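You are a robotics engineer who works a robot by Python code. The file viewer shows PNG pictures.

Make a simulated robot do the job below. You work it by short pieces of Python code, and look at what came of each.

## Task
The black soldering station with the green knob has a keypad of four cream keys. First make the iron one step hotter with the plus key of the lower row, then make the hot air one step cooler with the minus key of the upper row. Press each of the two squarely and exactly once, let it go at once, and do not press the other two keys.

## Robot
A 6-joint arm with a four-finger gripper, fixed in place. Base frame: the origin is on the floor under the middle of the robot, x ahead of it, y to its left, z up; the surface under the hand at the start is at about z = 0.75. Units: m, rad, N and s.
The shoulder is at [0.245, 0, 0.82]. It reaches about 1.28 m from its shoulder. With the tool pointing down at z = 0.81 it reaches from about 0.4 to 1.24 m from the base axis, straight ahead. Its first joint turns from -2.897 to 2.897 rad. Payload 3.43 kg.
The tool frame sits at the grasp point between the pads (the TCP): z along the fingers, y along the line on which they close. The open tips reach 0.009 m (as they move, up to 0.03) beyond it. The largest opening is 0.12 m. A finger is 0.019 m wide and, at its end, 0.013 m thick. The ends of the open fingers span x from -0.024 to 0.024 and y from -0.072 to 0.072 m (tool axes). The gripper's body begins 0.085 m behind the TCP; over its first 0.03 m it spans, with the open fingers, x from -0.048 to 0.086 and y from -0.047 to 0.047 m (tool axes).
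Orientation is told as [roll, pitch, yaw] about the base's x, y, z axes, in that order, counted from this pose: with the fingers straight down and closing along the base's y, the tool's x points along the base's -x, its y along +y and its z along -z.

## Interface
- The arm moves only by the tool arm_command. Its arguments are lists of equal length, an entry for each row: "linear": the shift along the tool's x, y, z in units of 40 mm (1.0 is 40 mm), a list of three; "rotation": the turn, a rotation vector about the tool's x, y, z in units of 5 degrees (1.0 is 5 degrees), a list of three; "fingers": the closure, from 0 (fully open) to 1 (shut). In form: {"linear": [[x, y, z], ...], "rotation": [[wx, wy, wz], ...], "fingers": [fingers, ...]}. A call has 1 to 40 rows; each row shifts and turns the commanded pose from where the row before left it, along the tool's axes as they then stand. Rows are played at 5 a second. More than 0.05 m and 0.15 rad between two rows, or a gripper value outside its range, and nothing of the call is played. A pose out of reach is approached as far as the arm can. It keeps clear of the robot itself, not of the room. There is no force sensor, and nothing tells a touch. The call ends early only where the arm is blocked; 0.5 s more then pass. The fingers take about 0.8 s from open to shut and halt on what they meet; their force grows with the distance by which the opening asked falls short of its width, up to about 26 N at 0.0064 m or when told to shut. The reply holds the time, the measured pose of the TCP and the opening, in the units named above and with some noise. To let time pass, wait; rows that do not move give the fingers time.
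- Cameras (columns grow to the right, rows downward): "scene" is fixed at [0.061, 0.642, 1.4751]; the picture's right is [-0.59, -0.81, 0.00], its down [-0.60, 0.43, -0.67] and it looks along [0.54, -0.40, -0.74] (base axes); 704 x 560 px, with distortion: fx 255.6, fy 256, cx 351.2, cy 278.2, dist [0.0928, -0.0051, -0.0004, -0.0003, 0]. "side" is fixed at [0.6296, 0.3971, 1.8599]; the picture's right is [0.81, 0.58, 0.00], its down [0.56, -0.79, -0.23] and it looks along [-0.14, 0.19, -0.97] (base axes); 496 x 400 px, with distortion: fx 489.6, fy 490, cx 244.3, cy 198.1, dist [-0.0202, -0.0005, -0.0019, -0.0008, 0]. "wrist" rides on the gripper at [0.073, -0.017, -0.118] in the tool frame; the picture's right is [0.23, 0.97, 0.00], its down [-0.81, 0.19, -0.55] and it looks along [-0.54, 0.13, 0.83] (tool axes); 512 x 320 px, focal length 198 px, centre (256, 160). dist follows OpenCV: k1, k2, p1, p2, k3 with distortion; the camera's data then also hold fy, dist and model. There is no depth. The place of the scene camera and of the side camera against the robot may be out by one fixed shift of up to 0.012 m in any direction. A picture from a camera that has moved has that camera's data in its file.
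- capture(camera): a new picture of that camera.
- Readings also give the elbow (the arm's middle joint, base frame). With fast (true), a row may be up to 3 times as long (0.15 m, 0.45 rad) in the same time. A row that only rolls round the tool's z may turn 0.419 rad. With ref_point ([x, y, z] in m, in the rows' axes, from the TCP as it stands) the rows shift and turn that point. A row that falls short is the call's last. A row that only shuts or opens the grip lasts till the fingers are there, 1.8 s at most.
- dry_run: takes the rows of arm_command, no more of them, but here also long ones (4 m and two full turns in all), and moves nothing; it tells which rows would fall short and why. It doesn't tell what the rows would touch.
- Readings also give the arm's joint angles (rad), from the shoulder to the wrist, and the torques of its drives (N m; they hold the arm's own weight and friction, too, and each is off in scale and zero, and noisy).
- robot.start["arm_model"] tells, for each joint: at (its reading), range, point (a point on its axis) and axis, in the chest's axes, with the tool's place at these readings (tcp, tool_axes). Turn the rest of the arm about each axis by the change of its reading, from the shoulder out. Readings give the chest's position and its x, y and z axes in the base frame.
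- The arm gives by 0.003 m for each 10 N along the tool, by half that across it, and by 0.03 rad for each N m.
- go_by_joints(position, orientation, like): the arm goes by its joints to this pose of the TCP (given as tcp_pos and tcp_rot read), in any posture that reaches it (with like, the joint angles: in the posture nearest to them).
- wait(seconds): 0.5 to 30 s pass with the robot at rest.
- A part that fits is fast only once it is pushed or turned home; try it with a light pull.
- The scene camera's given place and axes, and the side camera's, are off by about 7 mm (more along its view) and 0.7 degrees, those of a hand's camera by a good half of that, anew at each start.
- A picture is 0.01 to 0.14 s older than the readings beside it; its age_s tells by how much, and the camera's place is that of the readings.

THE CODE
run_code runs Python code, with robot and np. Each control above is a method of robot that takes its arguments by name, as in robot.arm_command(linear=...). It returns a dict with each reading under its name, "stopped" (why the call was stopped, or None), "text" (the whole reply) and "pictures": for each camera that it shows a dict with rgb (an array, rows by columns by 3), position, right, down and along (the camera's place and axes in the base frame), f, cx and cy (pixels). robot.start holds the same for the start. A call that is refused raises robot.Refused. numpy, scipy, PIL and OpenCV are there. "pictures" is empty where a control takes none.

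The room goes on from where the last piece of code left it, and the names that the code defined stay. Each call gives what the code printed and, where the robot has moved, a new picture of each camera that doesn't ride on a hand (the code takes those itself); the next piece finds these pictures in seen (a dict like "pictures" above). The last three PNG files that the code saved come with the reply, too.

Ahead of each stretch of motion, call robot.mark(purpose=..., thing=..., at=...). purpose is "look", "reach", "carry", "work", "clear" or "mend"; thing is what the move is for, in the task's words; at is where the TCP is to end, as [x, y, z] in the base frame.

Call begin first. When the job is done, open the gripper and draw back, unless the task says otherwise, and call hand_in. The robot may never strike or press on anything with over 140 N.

Request:
begin()

```text
The code runs in /workdir/runs/start0.
t: 0.0
tcp_pos: [0.2457, 0.4139, 1.1488]
tcp_rot: [0.001, 0.001, 0.0]
finger_gap: 0.1197
joint angles: [-1.611, -0.241, 0.0, 1.363, -0.012, 1.569, 1.611]
joint torques: [-1.06, -8.82, -1.1, -18.01, 0.05, 0.1, 0.09]
elbow: [0.2489, -0.1192, 1.3051]
chest position: [0.2558, -0.0006, 0.8165]
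chest axes: [[0.9999, 0.0004, -0.0132], [-0.0004, 1.0, 0.0], [0.0132, 0.0, 0.9999]]
at 0 s; pictures: scene, side
```

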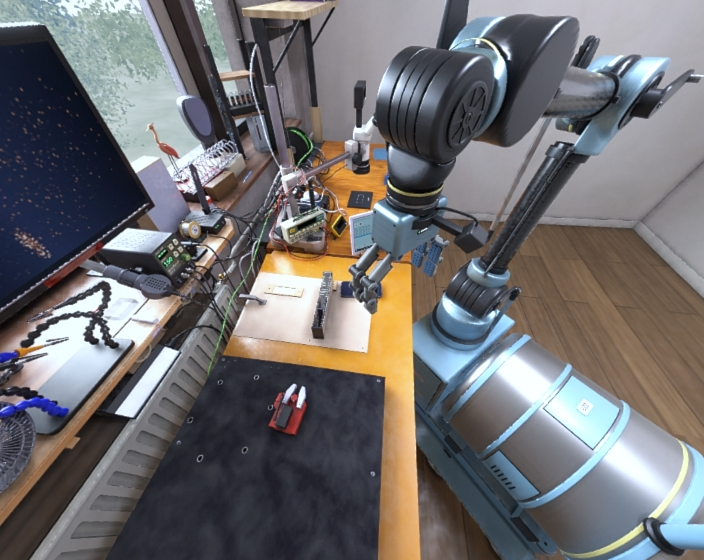

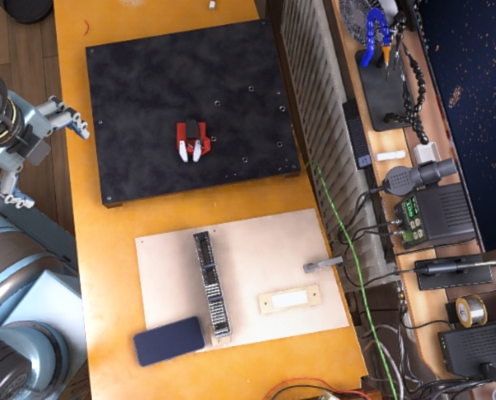

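```python
import numpy as np, cv2
from PIL import Image
s=robot.start
print(s.keys())
for k,v in s.items():
    if k not in('pictures','text'): print(k,v)
for c,p in s['pictures'].items():
    print(c,{k:v for k,v in p.items() if k!='rgb'})
def crop(rgb,x0,y0,x1,y1,sc,name):
    im=Image.fromarray(rgb[y0:y1,x0:x1]).resize(((x1-x0)*sc,(y1-y0)*sc),Image.BICUBIC); im.save(name)
crop(s['pictures']['scene']['rgb'],90,200,230,320,7,'a.png')
crop(s['pictures']['side']['rgb'],370,150,496,290,7,'b.png')
w=robot.capture(camera='wrist')
print({k:v for k,v in w['pictures']['wrist'].items() if k!='rgb'})
Image.fromarray(w['pictures']['wrist']['rgb']).resize((1024,640)).save('c.png')
```

```text
dict_keys(['stopped', 'text', 't', 'tcp_pos', 'tcp_rot', 'finger_gap', 'joint angles', 'joint torques', 'elbow', 'chest position', 'chest axes', 'pictures', 'arm_model'])
stopped None
t 0.0
tcp_pos [0.2457, 0.4139, 1.1488]
tcp_rot [0.001, 0.001, 0.0]
finger_gap 0.1197
joint angles [-1.611, -0.241, 0.0, 1.363, -0.012, 1.569, 1.611]
joint torques [-1.06, -8.82, -1.1, -18.01, 0.05, 0.1, 0.09]
elbow [0.2489, -0.1192, 1.3051]
chest position [0.2558, -0.0006, 0.8165]
chest axes [[0.9999, 0.0004, -0.0132], [-0.0004, 1.0, 0.0], [0.0132, 0.0, 0.9999]]
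arm_model {'at': [-1.61146, -0.24138, 0.0, 1.3631, -0.01187, 1.5694, 1.61059], 'range': [[-2.86234, 2.86234], [-0.90757, 1.46608], [0.0, 0.0], [0.48869, 2.9147], [-2.86234, 2.86234], [-2.00713, 2.00713], [-3.00197, 3.00197]], 'point': [[-0.0087, 0.0, -0.1566], [-0.0109, 0.0, 0.0034], [-0.0113, -0.0357, 0.1485], [-0.0124, -0.1191, 0.4872], [-0.0312, 0.3129, 0.5781], [-0.0353, 0.4128, 0.578], [-0.0336, 0.4129, 0.513]], 'axis': [[0.0132, 0.0, -0.9999], [0.0, 0.0, 0.0], [0.0, 0.0, 0.0], [0.0, 0.0, 0.0], [-0.0407, 0.9992, -0.0005], [-0.9989, -0.0407, -0.025], [0.025, 0.0019, -0.9997]], 'slides': [False, False, False, False, False, False, False], 'tcp': [-0.0292, 0.4132, 0.3351], 'tool_axes': [[-0.9997, -0.0009, -0.025], [-0.0009, 1.0, 0.0019], [0.025, 0.0019, -0.9997]]}
scene {'position': array([0.061 , 0.642 , 1.4751]), 'right': array([-0.5877, -0.8091,  0.    ]), 'down': array([-0.5982,  0.4345, -0.6734]), 'along': array([ 0.5448, -0.3957, -0.7393]), 'f': 255.6, 'cx': 351.2, 'cy': 278.2, 'fy': 256.0, 'dist': array([ 0.0928, -0.0051, -0.0004, -0.0003,  0.    ]), 'model': 'radial', 'age_s': 0.069}
wrist {'position': array([0.1737, 0.3957, 1.2661]), 'right': array([-0.232 ,  0.9727,  0.0037]), 'down': array([0.8119, 0.1915, 0.5516]), 'along': array([ 0.5359,  0.131 , -0.834 ]), 'f': 198.5, 'cx': 256.0, 'cy': 160.0, 'age_s': 0.02}
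side {'position': array([0.6296, 0.3971, 1.8599]), 'right': array([0.8142, 0.5806, 0.    ]), 'down': array([ 0.5644, -0.7916, -0.2342]), 'along': array([-0.136 ,  0.1907, -0.9722]), 'f': 489.6, 'cx': 244.3, 'cy': 198.1, 'fy': 490.0, 'dist': array([-0.0202, -0.0005, -0.0019, -0.0008,  0.    ]), 'model': 'radial', 'age_s': 0.1}
{'position': array([0.1737, 0.3957, 1.2661]), 'right': array([-0.232 ,  0.9727,  0.0037]), 'down': array([0.8119, 0.1915, 0.5516]), 'along': array([ 0.5359,  0.131 , -0.834 ]), 'f': 198.5, 'cx': 256.0, 'cy': 160.0, 'age_s': 0.02}
at 0 s; pictures: a.png, b.png, c.png
```

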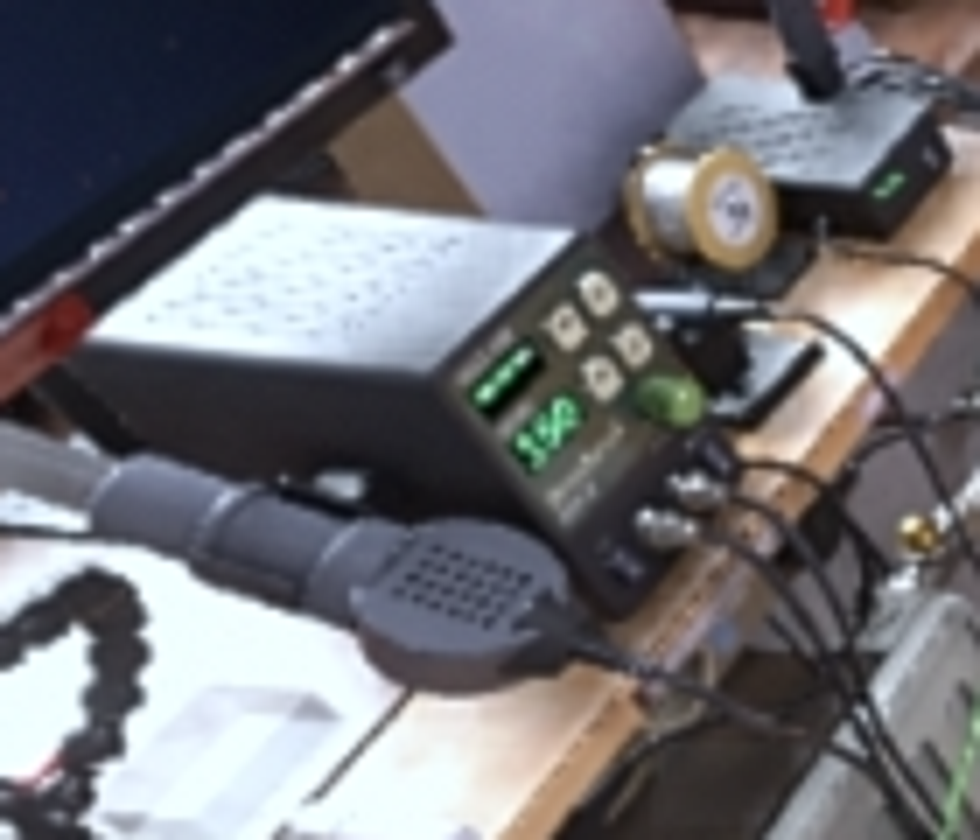

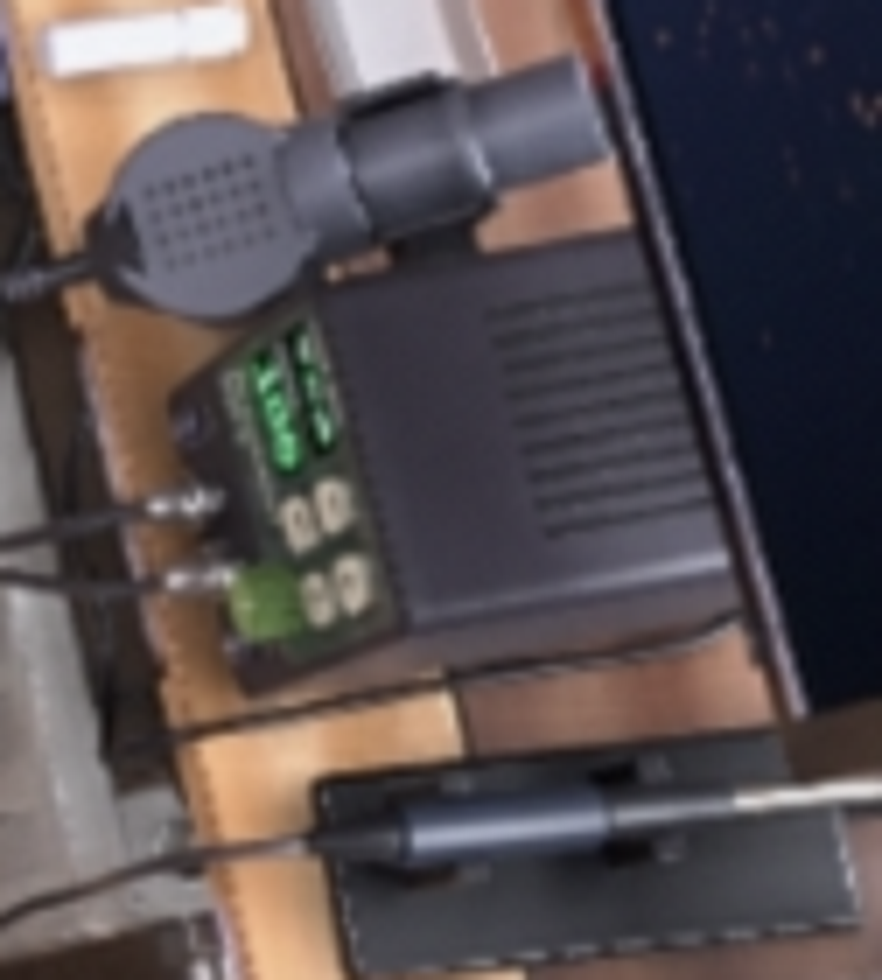

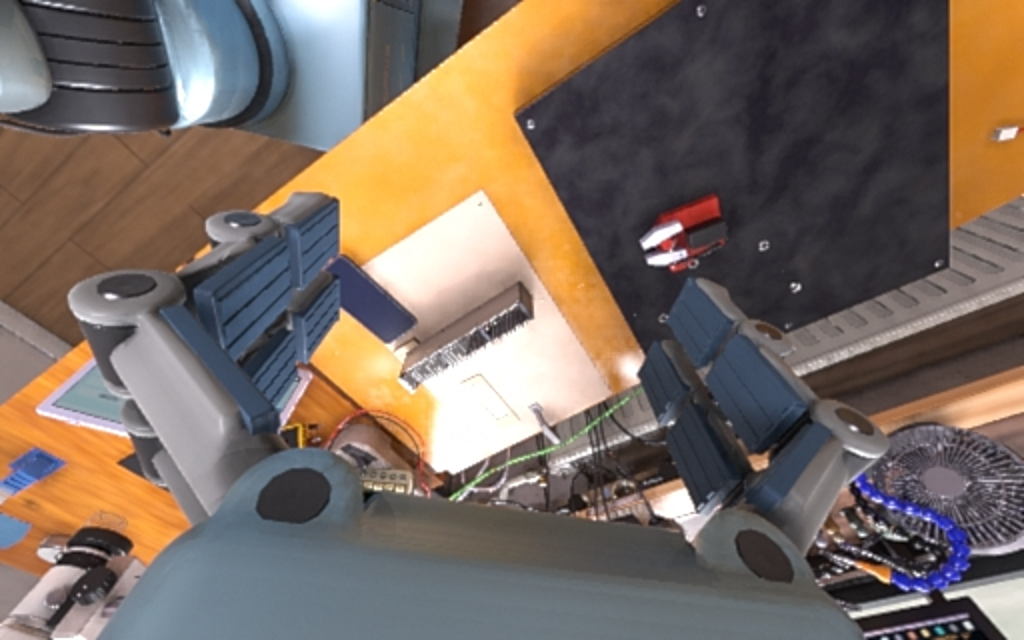

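```python
def K(p):
    return np.array([[p['f'],0,p['cx']],[0,p.get('fy',p['f']),p['cy']],[0,0,1.]])
def Rm(p): return np.array([p['right'],p['down'],p['along']])
def ray(p,uv):
    d=p.get('dist',np.zeros(5))
    n=cv2.undistortPoints(np.array([[uv]],float),K(p),np.array(d,float)).ravel()
    v=Rm(p).T@np.array([n[0],n[1],1]); return np.array(p['position']),v/np.linalg.norm(v)
def tri(rays):
    A=np.zeros((3,3));b=np.zeros(3)
    for o,d in rays:
        M=np.eye(3)-np.outer(d,d);A+=M;b+=M@o
    X=np.linalg.solve(A,b)
    return X,[float(np.linalg.norm(np.cross(X-o,d))) for o,d in rays]
def proj(p,X):
    X=np.atleast_2d(X).astype(float); Xc=(X-p['position'])@Rm(p).T
    uv,_=cv2.projectPoints(Xc,np.zeros(3),np.zeros(3),K(p),np.array(p.get('dist',np.zeros(5)),float))
    return uv.reshape(-1,2)
sc=s['pictures']['scene'];sd=s['pictures']['side']
def u1(x,y): return (90+(x+.5)/7-.5,200+(y+.5)/7-.5)
def u2(x,y): return (370+(x+.5)/7-.5,150+(y+.5)/7-.5)
pts={'UL':((566,326),(334,504)),'UR':((599,292),(353,584)),'LL':((602,377),(298,522)),'LR':((633,344),(318,598)),'knob':((682,402),(245,607)),
'topL':((437,378),(322,287)),'topR':((578,230),(412,625)),'botL':((620,615),(172,402)),'conL':((655,527),(165,507)),'conR':((690,487),(180,580)),'gun':((460,580),(210,213)),'d350':((547,432),(277,418)),'dU':((503,378),(312,390))}
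P={}
for k,(a,b) in pts.items():
    X,e=tri([ray(sc,u1(*a)),ray(sd,u2(*b))]);P[k]=X;print(k,X.round(4),np.round(e,4))
imgs=[robot.capture(camera='scene')['pictures']['scene']['rgb'].astype(float) for i in range(8)]
m=np.mean(imgs,0).astype(np.uint8);crop(m,145,225,205,295,14,'a.png')
imgs=[robot.capture(camera='side')['pictures']['side']['rgb'].astype(float) for i in range(8)]
m2=np.mean(imgs,0).astype(np.uint8);crop(m2,385,185,445,255,14,'b.png')
crop(m,0,100,360,460,3,'c.png')
```

```text
UL [0.7869 0.7118 1.0029] [0.0024 0.0024]
UR [0.8016 0.6972 1.0028] [0.0027 0.0027]
LL [0.7864 0.7117 0.9772] [0.0025 0.0025]
LR [0.8012 0.6977 0.9767] [0.0026 0.0026]
knob [0.7916 0.6936 0.9503] [0.0031 0.0031]
topL [0.752  0.7505 1.0219] [0.0016 0.0016]
topR [0.8154 0.6914 1.0214] [0.0036 0.0036]
botL [0.7534 0.7514 0.8914] [0.0028 0.0028]
conL [0.7654 0.7206 0.9151] [0.0073 0.0073]
conR [0.7794 0.7041 0.9171] [0.0068 0.0068]
gun [0.7257 0.7791 0.957 ] [0.0028 0.0028]
d350 [0.768  0.7345 0.9743] [0.0034 0.0034]
dU [0.7671 0.7351 1.003 ] [0.0032 0.0032]
at 0 s; pictures: a.png, b.png, c.png
```

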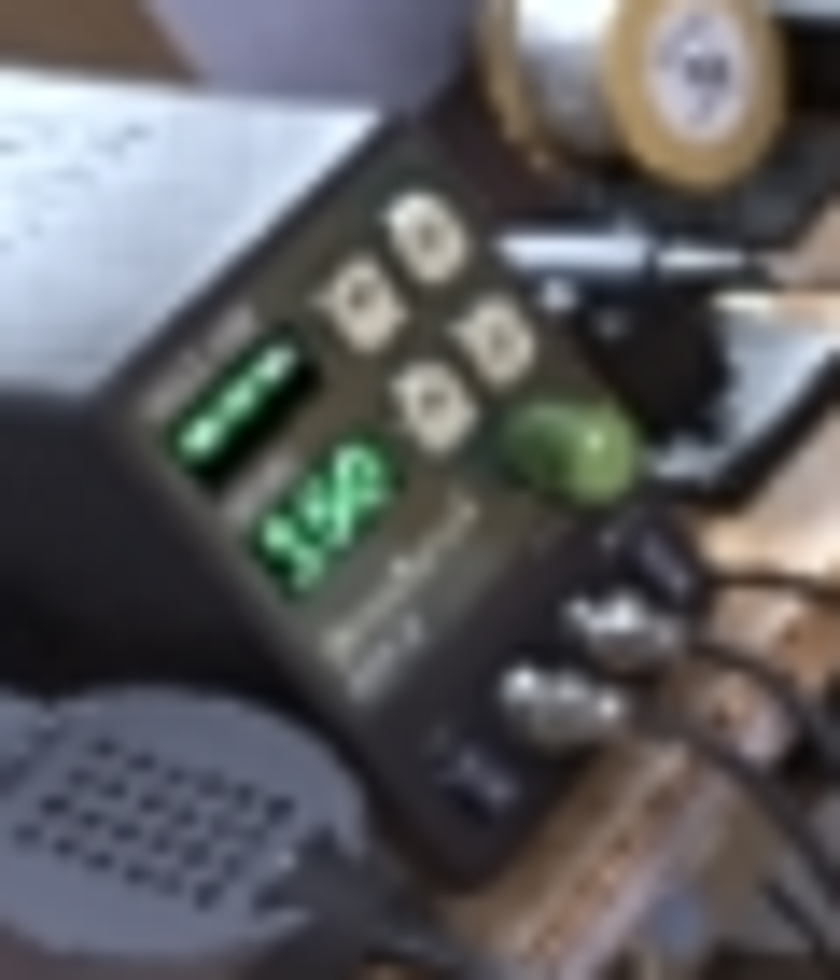

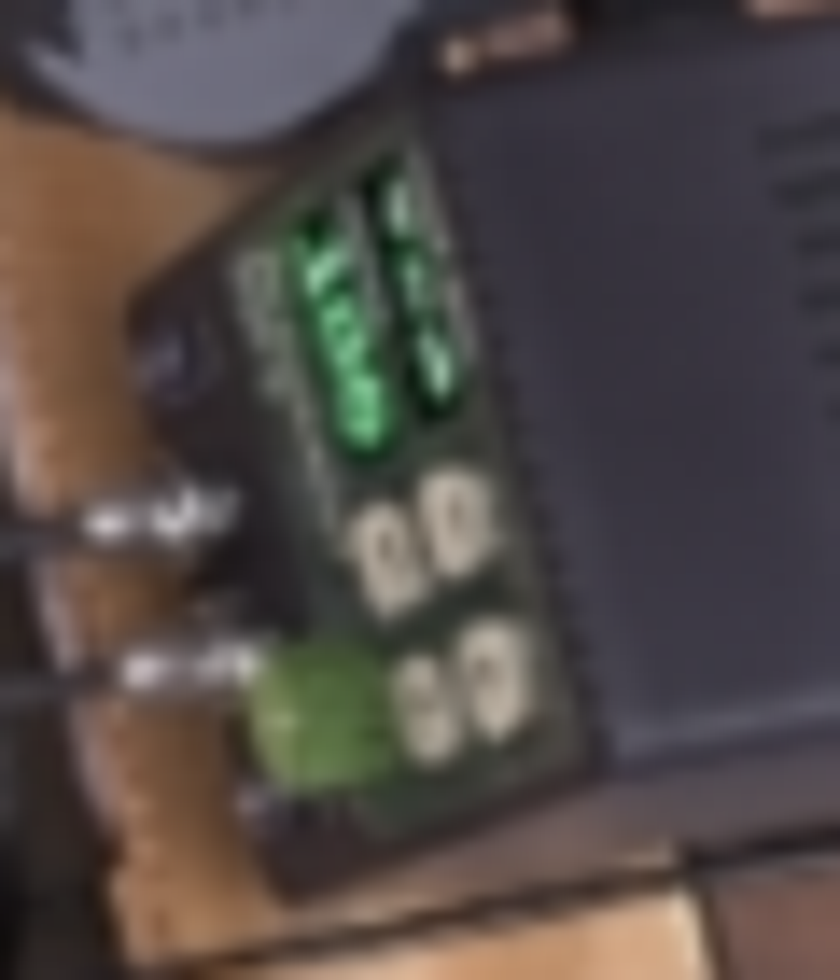

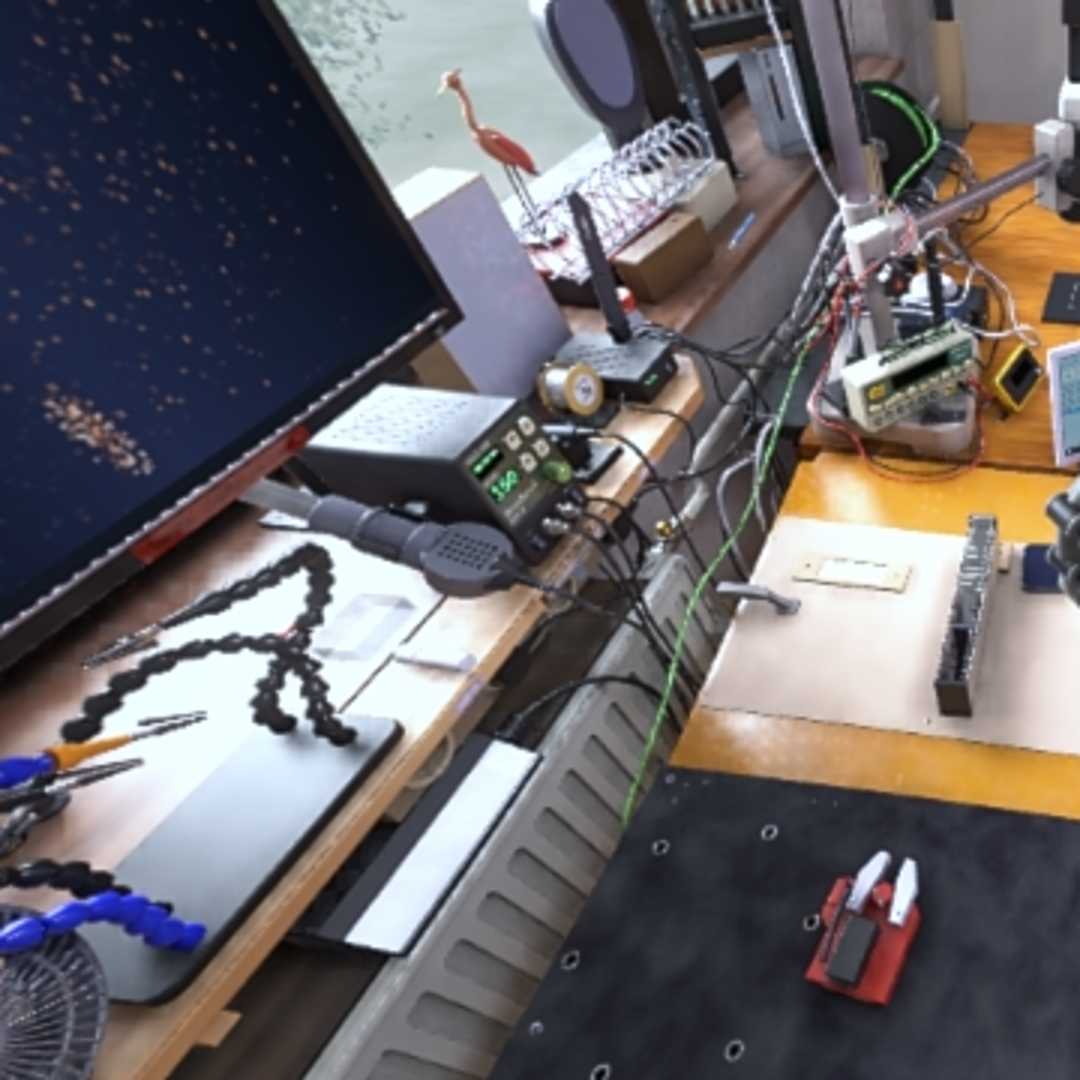

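```python
def avg(cam,n=8):
    ps=[robot.capture(camera=cam) for i in range(n)]
    p=dict(ps[-1]['pictures'][cam]); p['rgb']=np.mean([q['pictures'][cam]['rgb'].astype(float) for q in ps],0).round().astype(np.uint8)
    for k in('position','right','down','along'): p[k]=np.mean([q['pictures'][cam][k] for q in ps],0)
    if 'tcp_pos' in ps[-1]:
        p['tcp']=np.mean([q['tcp_pos'] for q in ps],0);p['rot']=np.mean([q['tcp_rot'] for q in ps],0)
    return p
W0=avg('wrist'); print({k:v for k,v in W0.items() if k!='rgb'})
SC0=dict(sc,rgb=m);SD0=dict(sd,rgb=m2)
crop(W0['rgb'],90,85,190,205,9,'a.png')
crop(W0['rgb'],305,125,405,245,9,'b.png')
A=Image.fromarray(m[230:330,335:425]).resize((720,800),Image.BICUBIC);B=Image.fromarray(m2[85:225,0:105]).resize((600,800),Image.BICUBIC)
C=Image.new('RGB',(1320,800));C.paste(A,(0,0));C.paste(B,(720,0));C.save('c.png')
def green(im,box):
    f=im.astype(int);g=(f[...,1]-np.maximum(f[...,0],f[...,2]))>25
    ys,xs=np.nonzero(g);k=(xs>box[0])&(xs<box[2])&(ys>box[1])&(ys<box[3]);return np.c_[xs[k],ys[k]]
g1=green(m,(200,170,300,380));g2=green(m2,(300,150,398,400))
r1=[ray(sc,u) for u in g1]
for u in g2[::max(1,len(g2)//10)]:
    r=ray(sd,u);best=min((tri([r,q]) for q in r1),key=lambda t:t[1][0]);print(u,best[0].round(3),round(best[1][0],4))
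```

```text
{'position': array([0.1737, 0.3957, 1.2661]), 'right': array([-0.232 ,  0.9727,  0.0037]), 'down': array([0.8119, 0.1915, 0.5516]), 'along': array([ 0.5359,  0.131 , -0.834 ]), 'f': 198.5, 'cx': 256.0, 'cy': 160.0, 'age_s': 0.02}
[323 182] [0.602 0.75  0.755] 0.0024
[345 234] [0.711 0.679 0.759] 0.0011
[356 259] [0.762 0.643 0.761] 0.0005
[360 278] [0.788 0.605 0.779] 0.0047
[364 299] [0.829 0.587 0.743] 0.005
[369 318] [0.833 0.527 0.843] 0.0134
[375 336] [0.873 0.514 0.808] 0.0071
[384 358] [0.926 0.499 0.76 ] 0.0004
[386 370] [0.937 0.479 0.78 ] 0.0003
[391 385] [0.973 0.467 0.75 ] 0.0059
[395 397] [0.952 0.432 0.859] 0.0092
at 0 s; pictures: a.png, b.png, c.png
```

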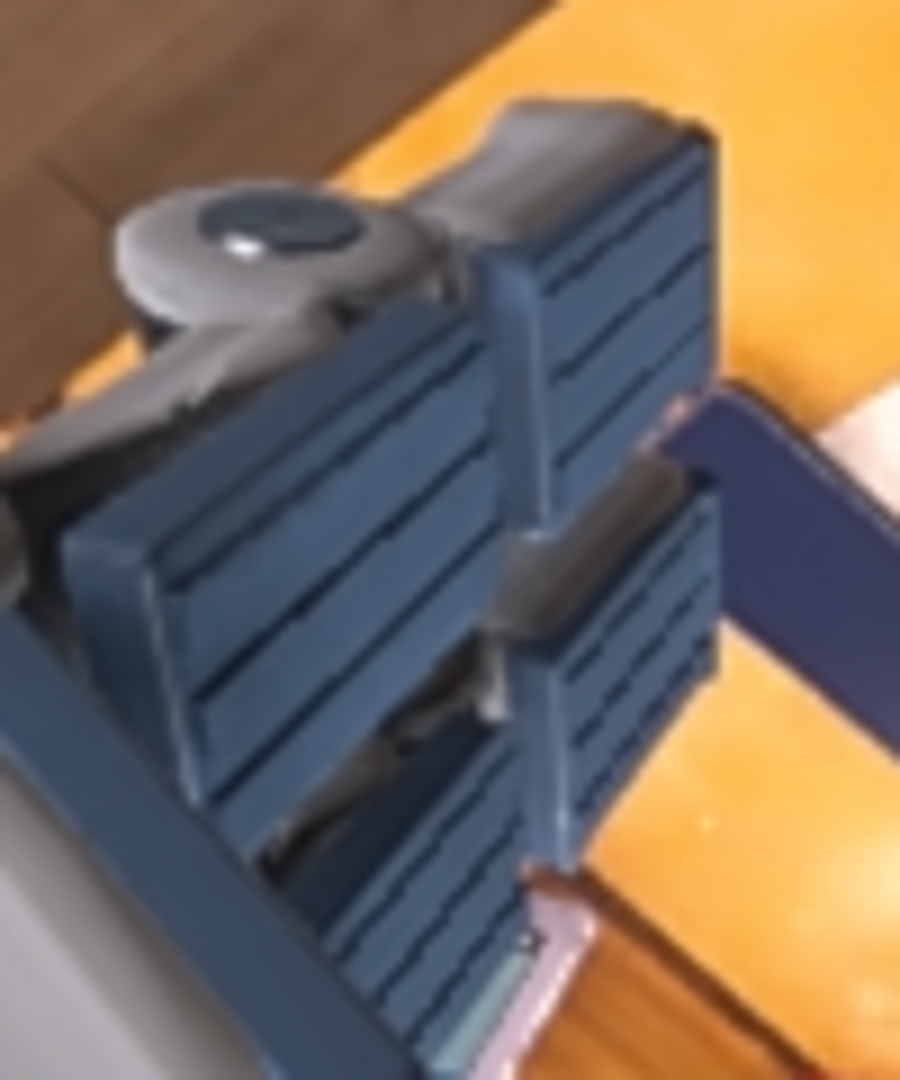

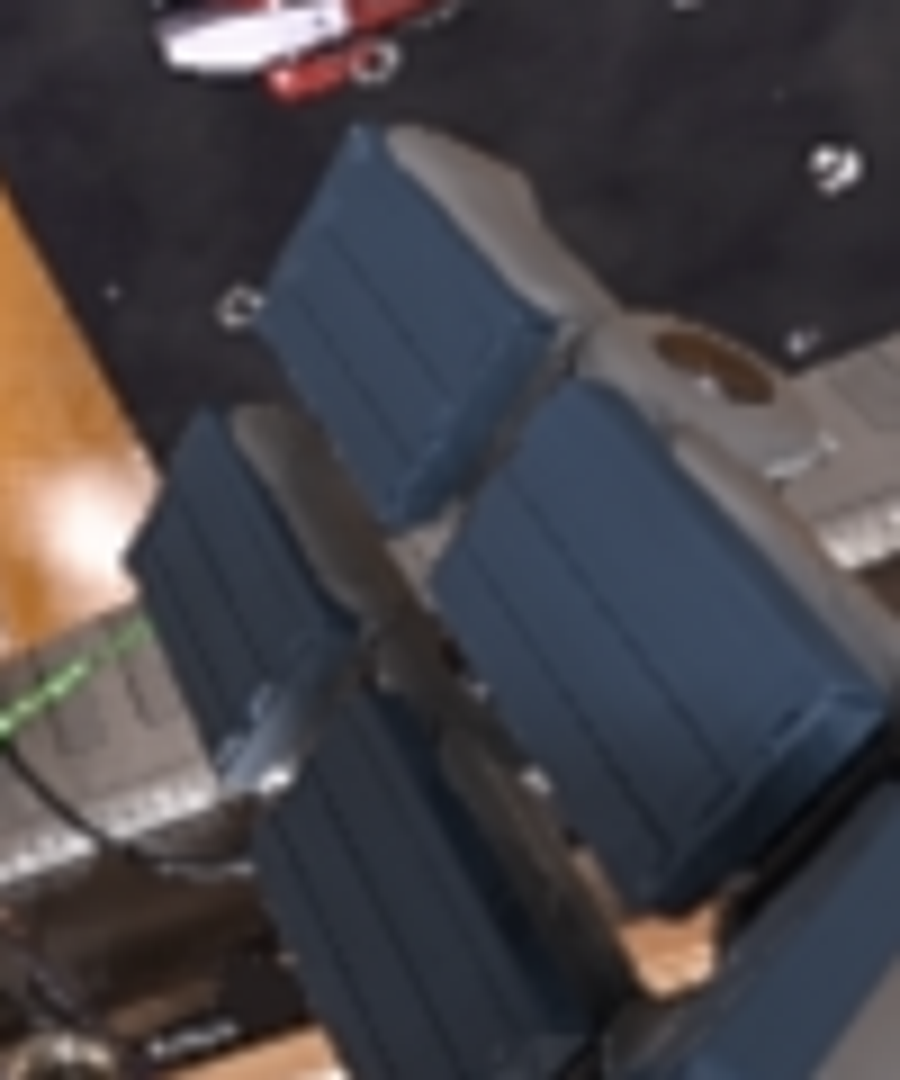

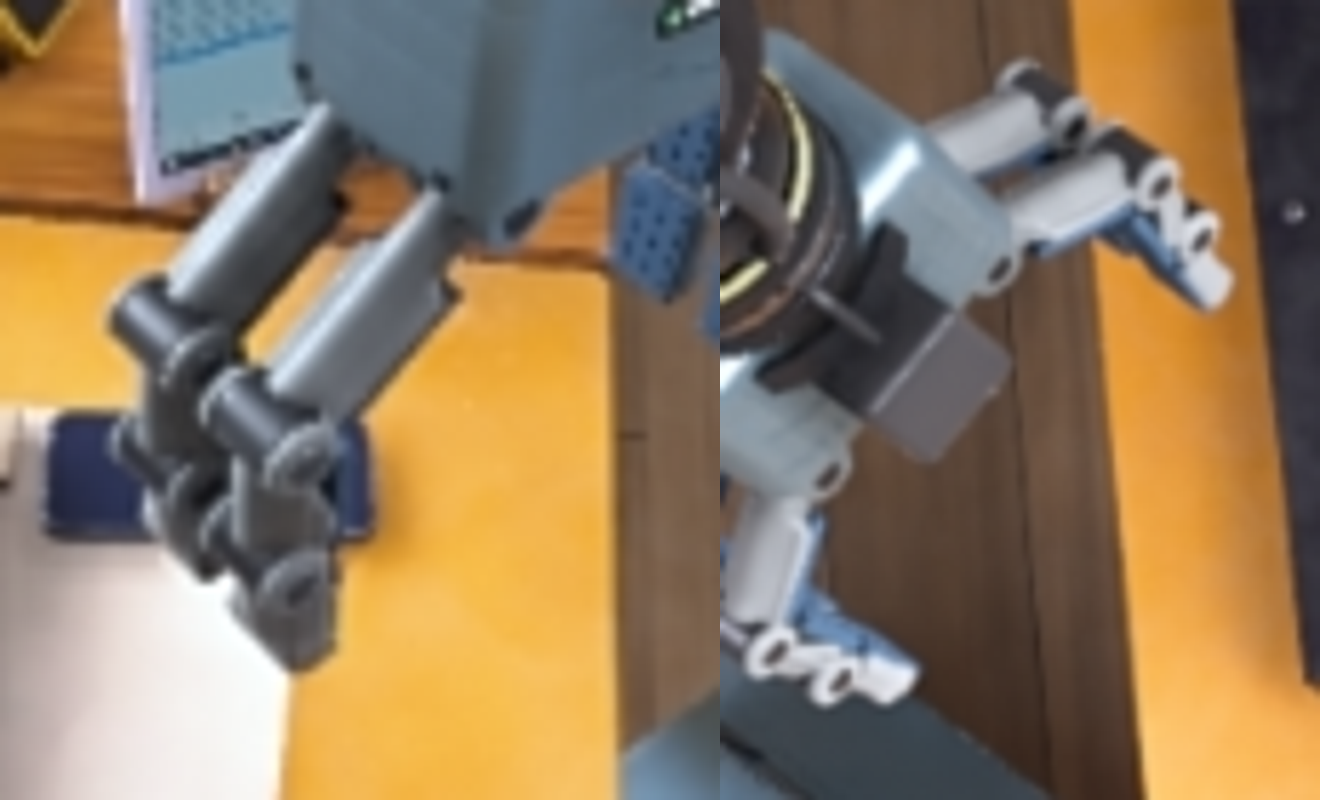

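```python
from scipy.spatial.transform import Rotation as Ro, Slerp
from scipy.optimize import least_squares
R0=np.diag([-1.,1,-1])
def Rof(rpy): return Ro.from_euler('xyz',rpy).as_matrix()@R0
def uc(x0,y0,k): return lambda x,y:(x0+(x+.5)/k-.5,y0+(y+.5)/k-.5)
Rt=Rof(s['tcp_rot']);Tt=np.array(s['tcp_pos'])
cpos=Rt.T@(W0['position']-Tt);cR=Rm(W0)@Rt
print(cpos,cR)
a=uc(90,85,9);b=uc(305,125,9)
obs=np.array([a(708,148),a(712,372),a(716,495),a(716,672),a(535,265),a(548,535),a(553,660),a(568,868),
 b(352,128),b(258,318),b(200,412),b(127,560),b(530,325),b(392,520),b(330,635),b(222,785)])
def model(xo,xi,zt,zb,g=0.06):
    return np.array([[x,y,z] for y in(-g,g) for z in(zt,zb) for x in(xo,xi,-xi,-xo)])
def pj(X,c,R):
    Xc=(X-c)@R.T;return Xc[:,:2]/Xc[:,2:]*198.5+[256,160]
print((pj(model(.023,.006,.009,-.015),cpos,cR)-obs).round(1))
def res(v):
    R=Ro.from_rotvec(v[3:6]).as_matrix()@cR
    return np.r_[((pj(model(v[6],v[7],.009,v[8]),cpos+v[:3],R)-obs)/.5).ravel(),v[:3]/.003,v[3:6]/.005]
o=least_squares(res,[0,0,0,0,0,0,.023,.006,-.015]);print(o.x.round(4),o.fun.round(1))
def rows_for(poses,p0,R_0):
    L=[];W=[];p=np.array(p0);R=R_0
    for q,Q in poses:
        L.append((R.T@(q-p)/.04).tolist());W.append((Ro.from_matrix(R.T@Q).as_rotvec()/np.radians(5)).tolist());p=q;R=Q
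    return L,W
rr=(P['UR']+P['LR']-P['UL']-P['LL']);print(np.degrees(np.arctan2(rr[1],rr[0])));rr=P['topR']-P['topL'];print(np.degrees(np.arctan2(rr[1],rr[0])))
az=np.radians(-44);r_=np.array([np.cos(az),np.sin(az),0]);up=np.array([0,0,1.]);n_=np.cross(up,r_)
Rg=np.c_[-r_,up,n_]
goal=(P['LR']+P['UL'])/2-n_*0.15+r_*0.01
print(goal,n_)
N=18;sl=Slerp([0,1],Ro.from_matrix([Rt,Rg]))
ss=[(1-np.cos(np.pi*(i+1)/N))/2 for i in range(N)]
poses=[(Tt+(goal-Tt)*t,sl(t).as_matrix()) for t in ss]
L,Wr=rows_for(poses,Tt,Rt)
print(np.linalg.norm(L,axis=1).max()*.04,np.linalg.norm(Wr,axis=1).max()*np.radians(5))
print(robot.dry_run(linear=L,rotation=Wr,fingers=[0]*N)['text'])
```

```text
[ 0.07211726 -0.01808276 -0.11724608] [[ 0.23200358  0.97270298 -0.0024953 ]
 [-0.81134799  0.19205232 -0.55221985]
 [-0.53673373  0.13016647  0.83359427]]
[[ 5.2 -0.7]
 [ 4.5 -1.3]
 [ 3.9  0.3]
 [ 3.8 -0. ]
 [ 9.  -0.1]
 [ 8.5 -2.7]
 [ 8.5  0.3]
 [ 7.6 -1.8]
 [ 2.3  0.4]
 [ 2.1 -1.3]
 [ 1.8  0.6]
 [ 1.2 -0. ]
 [-2.6 -3.3]
 [-0.6 -3.9]
 [-2.  -3.4]
 [-0.5 -3.4]]
[-0.0025  0.0026  0.0016 -0.0116 -0.0001 -0.0008  0.0224  0.0051 -0.018 ] [ 0.5 -2.5 -0.3 -1.7 -1.2 -2.5 -1.1 -1.   0.1  1.9  0.5  0.4  1.   2.6
  0.3  1.6  1.7  1.2  1.  -0.6  2.4  0.   0.7  0.5 -3.1 -0.8 -0.5  0.7
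 -1.4 -1.6  0.2  0.7 -0.8  0.9  0.5 -2.3 -0.  -0.2]
-44.15564465612039
-42.968638663582375
[0.69707034 0.58989638 0.98982257] [ 0.69465837  0.7193398  -0.        ]
0.04427038777215397 0.14856242987582166
every row is in reach
at 0 s; pictures: scene, side
```

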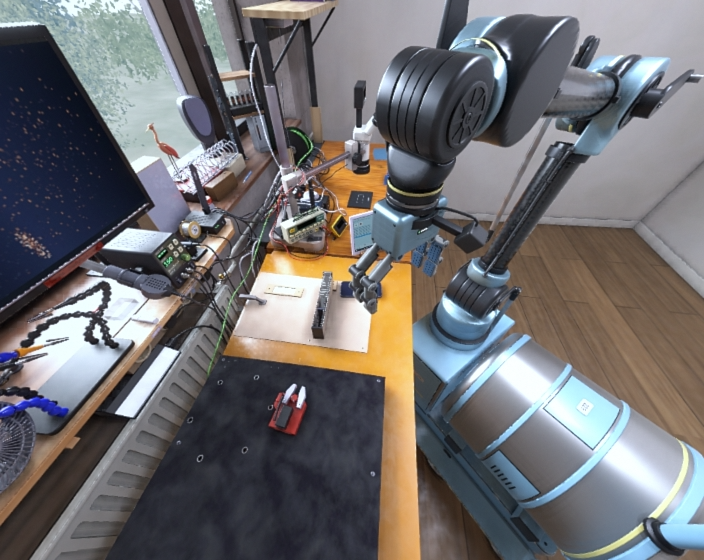

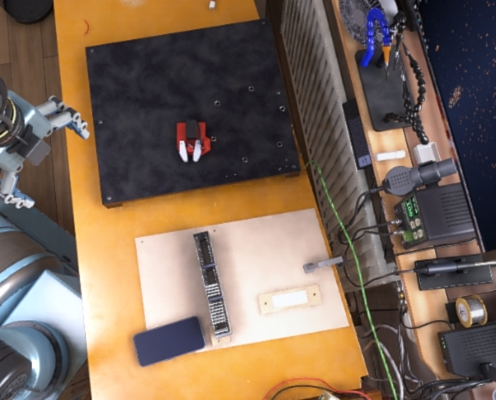

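```python
goal=(P['LR']+P['UL'])/2-n_*0.14+r_*0.015+up*0.03
N=19
ss=[(1-np.cos(np.pi*(i+1)/N))/2 for i in range(N)]
poses=[(Tt+(goal-Tt)*t,sl(t).as_matrix()) for t in ss]
L,Wr=rows_for(poses,Tt,Rt)
print(robot.dry_run(linear=L,rotation=Wr,fingers=[1]*N)['text'])
robot.mark(purpose='reach',thing='plus key of the lower row',at=goal.tolist())
r=robot.arm_command(linear=L,rotation=Wr,fingers=[min(1,(i+1)/12) for i in range(N)])
print(r['text']);cmdP,cmdR=goal.copy(),Rg.copy();print(goal)
W1=avg('wrist');print({k:v for k,v in W1.items() if k!='rgb'})
Image.fromarray(W1['rgb']).resize((1536,960),Image.BICUBIC).save('a.png')
print(proj(W1,[P[k] for k in('UL','UR','LL','LR')]))
```

```text
every row is in reach
t: 4.5
tcp_pos: [0.7088, 0.5917, 1.0186]
tcp_rot: [1.553, -0.013, -0.764]
finger_gap: 0.0
joint angles: [-0.976, 0.129, 0.0, 2.267, -1.508, 0.169, 3.056]
joint torques: [-1.15, -20.73, -0.71, -16.86, -0.25, 0.06, 12.63]
elbow: [0.2799, 0.0509, 1.3135]
joints allow a turn about the tool's z of: [0.0, -6.109]
chest position: [0.2559, -0.0007, 0.8164]
chest axes: [[0.9999, 0.0003, -0.0133], [-0.0003, 1.0, -0.0001], [0.0133, 0.0001, 0.9999]]
[0.70761363 0.59361649 1.01982257]
{'position': array([0.5752, 0.5567, 1.0029]), 'right': array([-0.1633,  0.1828,  0.9695]), 'down': array([ 0.2041, -0.9552,  0.2145]), 'along': array([0.9653, 0.2329, 0.1187]), 'f': 198.5, 'cx': 256.0, 'cy': 160.0, 'age_s': 0.045}
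[[250.87503815  73.37345882]
 [247.03886224  90.47094174]
 [229.95509736  67.43412218]
 [226.76829916  84.63065201]]
at 4 s; pictures: scene, side, a.png
```

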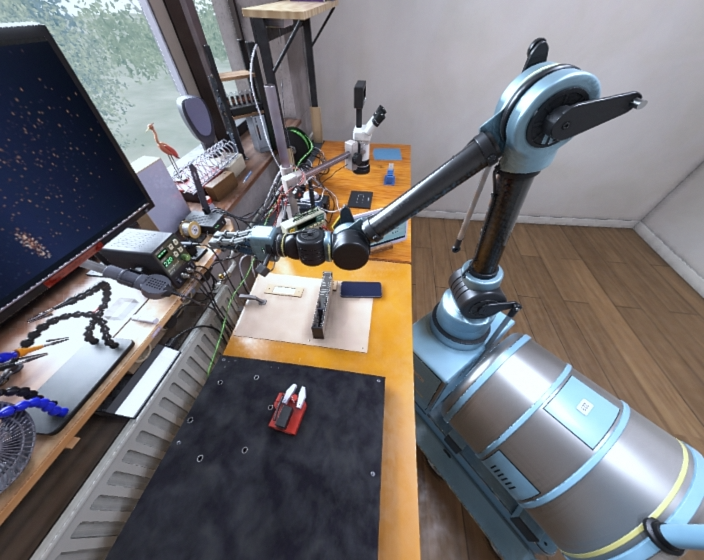

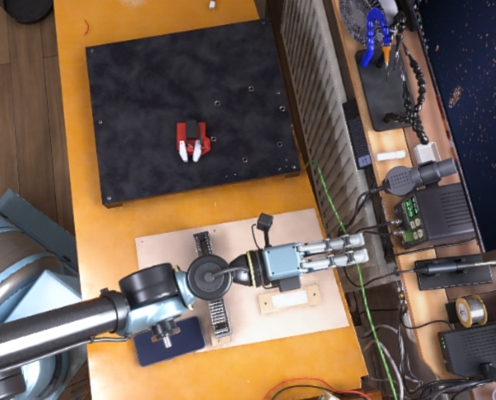

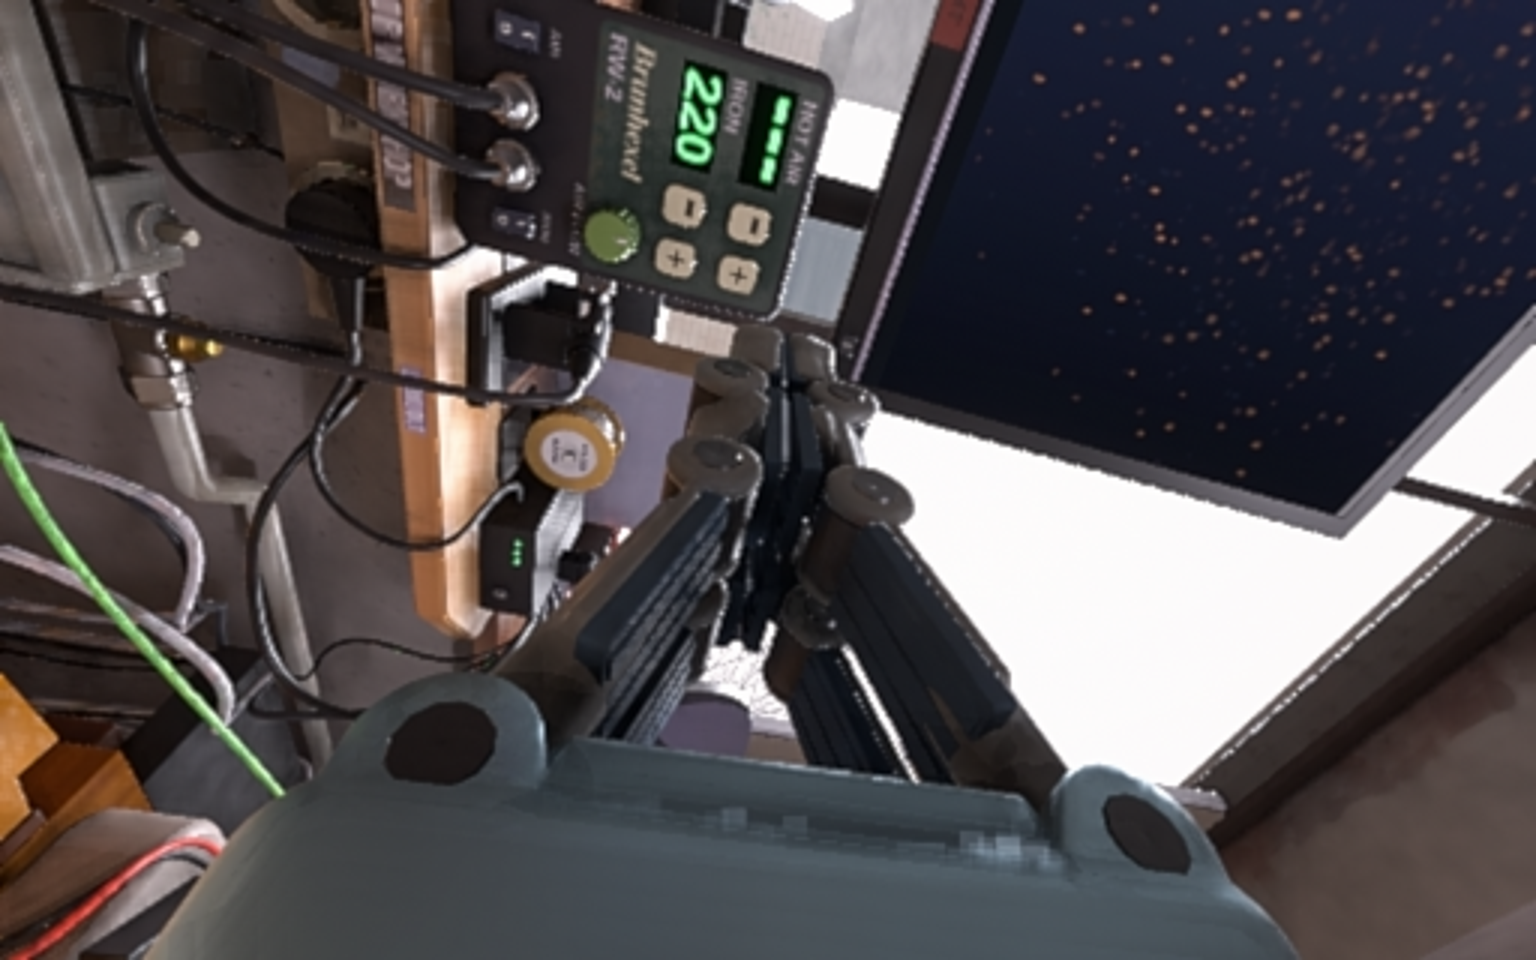

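```python
crop(W1['rgb'],185,10,300,145,8,'a.png')
SD1=avg('side',4)
crop(SD1['rgb'],320,185,440,285,9,'b.png')
am=s['arm_model']
print(r['chest axes'])
Cx=np.array(r['chest axes']).T;Cp=np.array(r['chest position'])
ax=np.array(am['axis']);pt=np.array(am['point']);at=np.array(am['at']);TA=np.array(am['tool_axes']).T
def wristR(q1,q5,q6,q7):
    M=np.eye(3)
    for i,q in((0,q1),(4,q5),(5,q6),(6,q7)): M=M@Ro.from_rotvec(ax[i]/np.linalg.norm(ax[i])*(q-at[i])).as_matrix()
    return Cx@M@TA
q=r['joint angles'];Rw=wristR(q[0],q[4],q[5],q[6]);print(Ro.from_matrix(Rw@R0.T).as_euler('xyz'),r['tcp_rot'])
def wristq(T,R):
    w=T-R[:,2]*0.243;q1=-np.arctan2(w[1],w[0]-0.247)
    w0=np.array(r['tcp_pos'])-Rof(r['tcp_rot'])[:,2]*0.243;q1+=q[0]+np.arctan2(w0[1],w0[0]-0.247)
    o=least_squares(lambda v:Ro.from_matrix(R.T@wristR(q1,*v)).as_rotvec(),[-1.2,.2,2.8]);return np.r_[q1,o.x].round(3)
def Rtool(pitch,yaw=0,roll=0):
    return Ro.from_rotvec(up*np.radians(yaw)).as_matrix()@Ro.from_rotvec(-r_*np.radians(pitch)).as_matrix()@Rg@Ro.from_rotvec([0,0,np.radians(roll)]).as_matrix()
for pit in(0,2,3,4,5):
    Rr=Rtool(pit);print(pit,Rr[:,2].round(3),wristq(goal,Rr),wristq(P['LR']+r_*.0145-n_*.03,Rr),wristq(P['UL']-r_*.0145-n_*.03,Rr),wristq(P['UL']-r_*.0145-n_*.15,Rr))
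```

```text
[[0.9999, 0.0003, -0.0133], [-0.0003, 1.0, -0.0001], [0.0133, 0.0001, 0.9999]]
[ 1.56019254 -0.02357975 -0.76288664] [1.553, -0.013, -0.764]
0 [0.695 0.719 0.   ] [-0.982 -1.571  0.179  3.142] [-0.938 -1.571  0.136  3.142] [-1.016 -1.571  0.214  3.142] [-1.062 -1.571  0.259  3.142]
2 [ 0.694  0.719 -0.035] [-0.982 -1.378  0.183  2.951] [-0.938 -1.319  0.14   2.892] [-1.016 -1.408  0.217  2.982] [-1.062 -1.436  0.261  3.011]
3 [ 0.694  0.718 -0.052] [-0.982 -1.285  0.187  2.86 ] [-0.938 -1.202  0.145  2.776] [-1.016 -1.329  0.22   2.905] [-1.062 -1.369  0.264  2.947]
4 [ 0.693  0.718 -0.07 ] [-0.982 -1.197  0.192  2.774] [-0.938 -1.094  0.152  2.669] [-1.016 -1.252  0.225  2.831] [-1.062 -1.304  0.268  2.884]
5 [ 0.692  0.717 -0.087] [-0.982 -1.114  0.199  2.693] [-0.938 -0.997  0.161  2.573] [-1.016 -1.179  0.23   2.759] [-1.061 -1.242  0.273  2.824]
at 4 s; pictures: a.png, b.png
```

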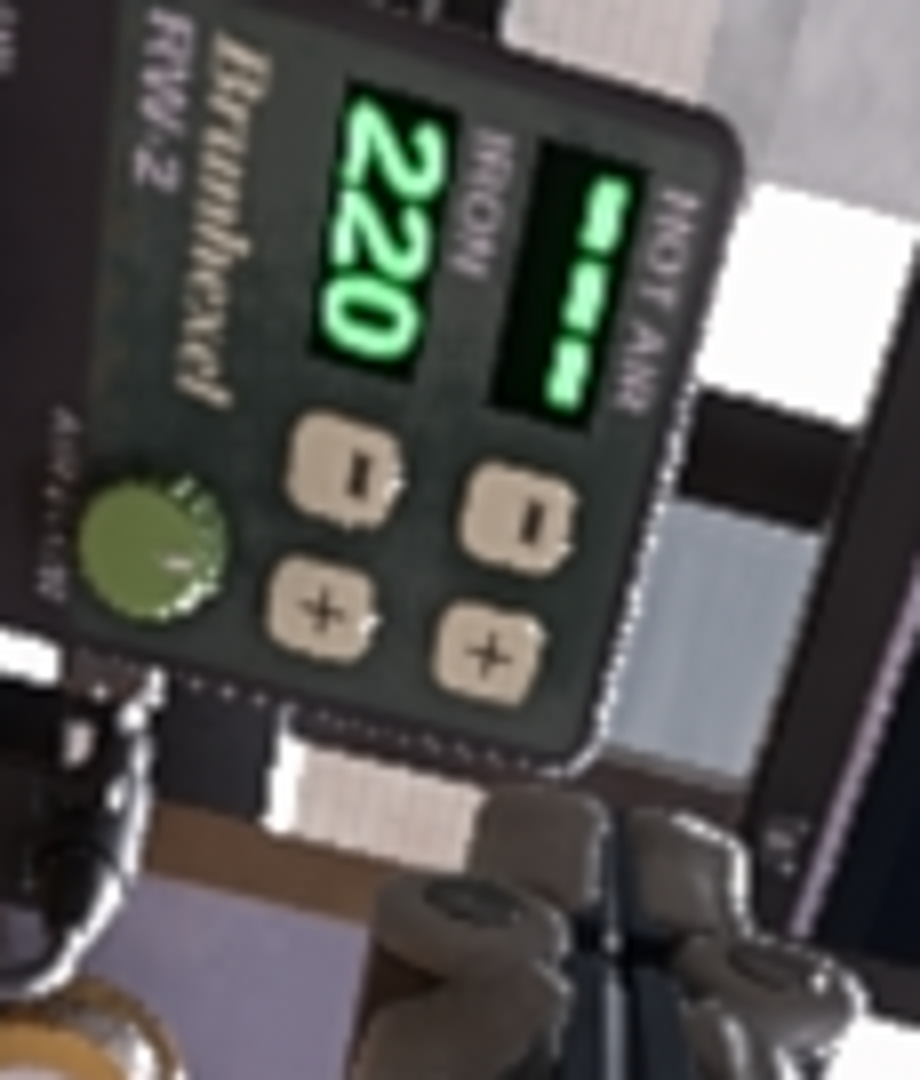

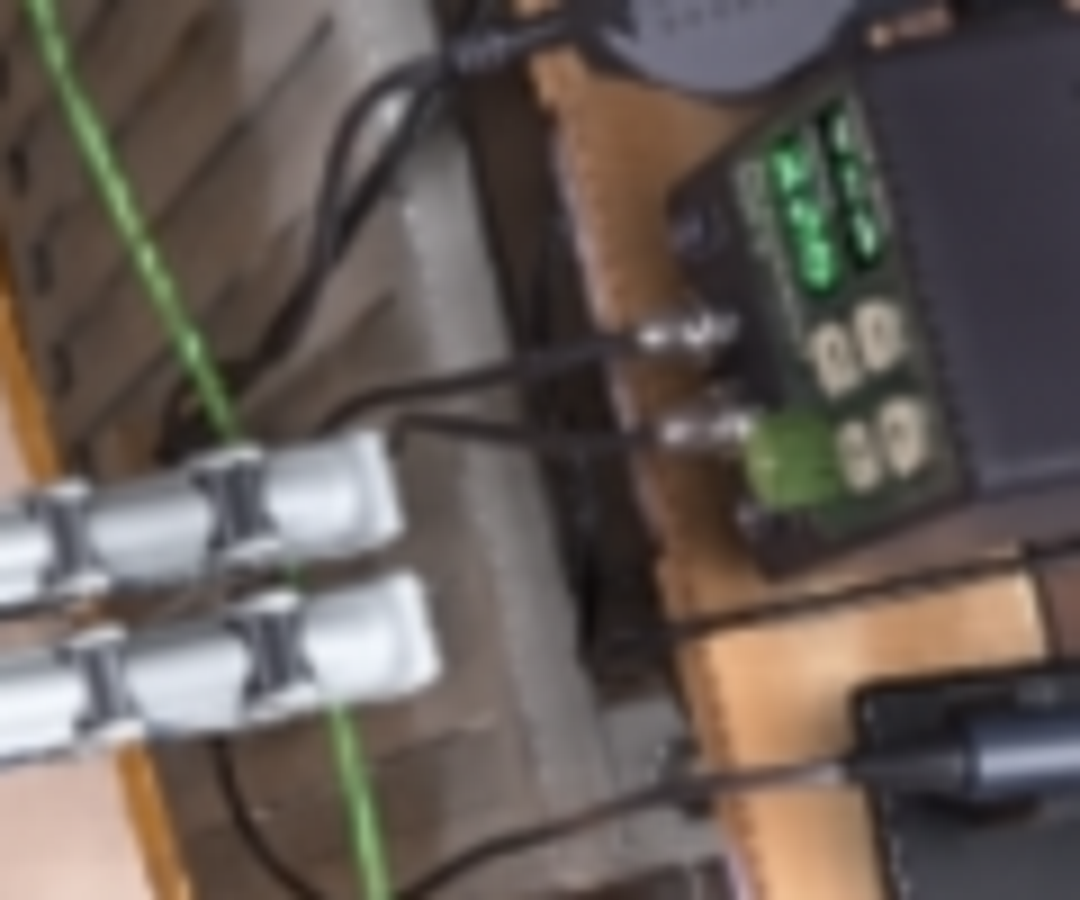

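```python
def keycent(p,guess,rad,thr=None):
    out=[]
    k=8;im=cv2.resize(p['rgb'],None,fx=k,fy=k,interpolation=cv2.INTER_CUBIC).astype(float)
    red=im[...,0]
    for g in guess:
        x,y=int((g[0]+.5)*k),int((g[1]+.5)*k);R_=int(rad*k)
        x0,y0=max(0,x-R_),max(0,y-R_);sub=red[y0:y+R_,x0:x+R_]
        t=thr or (np.percentile(sub,20)+np.percentile(sub,80))/2
        cs,_=cv2.findContours((sub>t).astype(np.uint8),cv2.RETR_EXTERNAL,cv2.CHAIN_APPROX_NONE)
        c=max(cs,key=cv2.contourArea);M=cv2.moments(cv2.convexHull(c))
        out.append([(x0+M['m10']/M['m00']+.5)/k-.5,(y0+M['m01']/M['m00']+.5)/k-.5])
    return np.array(out)
a=uc(185,10,8)
names=['UL','UR','LL','LR']
k1=keycent(W1,[a(518,519),a(488,654),a(344,470),a(322,610)],9);print(k1,[a(518,519),a(488,654),a(344,470),a(322,610)])
# corrected camera
dc=o.x[:3];dR=Ro.from_rotvec(o.x[3:6]).as_matrix()
def corr(p,dc,dR):
    Rtool_=Rm(p).T@cR   # tool axes in base
    q=dict(p);q['position']=p['position']+Rtool_@dc;Rn=dR@Rm(p);q['right'],q['down'],q['along']=Rn;return q
W1c=corr(W1,dc,dR)
for nm,u in zip(names,k1):
    for W in(W1,W1c):
        X,e=tri([ray(W,u),ray(sd,u2(*pts[nm][1]))]);print(nm,X.round(4),np.round(e,4),end=' | ')
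    print()
def rect(p,O,ext=(-.07,.04,-.05,.06),k=8000):
    xs=np.arange(ext[0],ext[1],1/k);ys=np.arange(ext[3],ext[2],-1/k)
    X=O+xs[None,:,None]*r_+ys[:,None,None]*up
    uv=proj(p,X.reshape(-1,3)).reshape(len(ys),len(xs),2).astype(np.float32)
    return cv2.remap(p['rgb'],uv[...,0],uv[...,1],cv2.INTER_CUBIC)
O=tri([ray(W1c,k1[3]),ray(sd,u2(*pts['LR'][1]))])[0]
Image.fromarray(rect(W1c,O)).save('a.png')
# finger side-face in tool frame
def toolrect(p,xp,c,R,ext=(-.03,.03,-.03,.04),k=12000):
    ys=np.arange(ext[0],ext[1],1/k);zs=np.arange(ext[3],ext[2],-1/k)
    X=np.stack(np.broadcast_arrays(xp,ys[None,:],zs[:,None]),-1)
    uv=pj(X.reshape(-1,3),c,R).reshape(len(zs),len(ys),2).astype(np.float32)
    im=cv2.remap(p['rgb'],uv[...,0],uv[...,1],cv2.INTER_CUBIC)
    im=(255*(im/255.)**.6).astype(np.uint8)
    for v in np.arange(-.03,.041,.01):
        cv2.line(im,(int((v-ext[0])*k),0),(int((v-ext[0])*k),im.shape[0]),(255,0,0),1);cv2.line(im,(0,int((ext[3]-v)*k)),(im.shape[1],int((ext[3]-v)*k)),(255,0,0),1)
    return im
Image.fromarray(toolrect(W1,.023,cpos+dc,dR@cR)).save('b.png')
Rt1=Rof(r['tcp_rot']);T1=np.array(r['tcp_pos'])
print((proj(sd,[T1+Rt1@np.array([x,0,z]) for z in(.02,.03) for x in(.024,.005,-.005,-.024)])-[320,185]+.5)*9)
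```

```text
[[249.29258907  74.34687394]
 [245.52770275  91.07922215]
 [227.58239289  68.36606124]
 [224.83208536  85.77002   ]] [(249.3125, 74.4375), (245.5625, 91.3125), (227.5625, 68.3125), (224.8125, 85.8125)]
UL [0.7868 0.7099 1.0013] [0.0001 0.0001] | UL [0.7861 0.7097 1.0032] [0.0005 0.0005] | 
UR [0.8012 0.6953 1.0011] [0.0003 0.0003] | UR [0.8005 0.6952 1.003 ] [0.001 0.001] | 
LL [0.7864 0.7098 0.9748] [0.0002 0.0002] | LL [0.7857 0.7096 0.977 ] [0.0005 0.0005] | 
LR [0.8011 0.6955 0.9748] [0.0001 0.0001] | LR [0.8003 0.6954 0.977 ] [0.0006 0.0006] | 
[[318.39840642 438.93906633]
 [341.96221542 534.57684547]
 [354.4534669  585.30823867]
 [378.35740097 682.45561865]
 [368.27734899 429.50502461]
 [392.08144803 525.01358894]
 [404.69967138 575.67612615]
 [428.84579732 672.69104757]]
at 4 s; pictures: a.png, b.png
```

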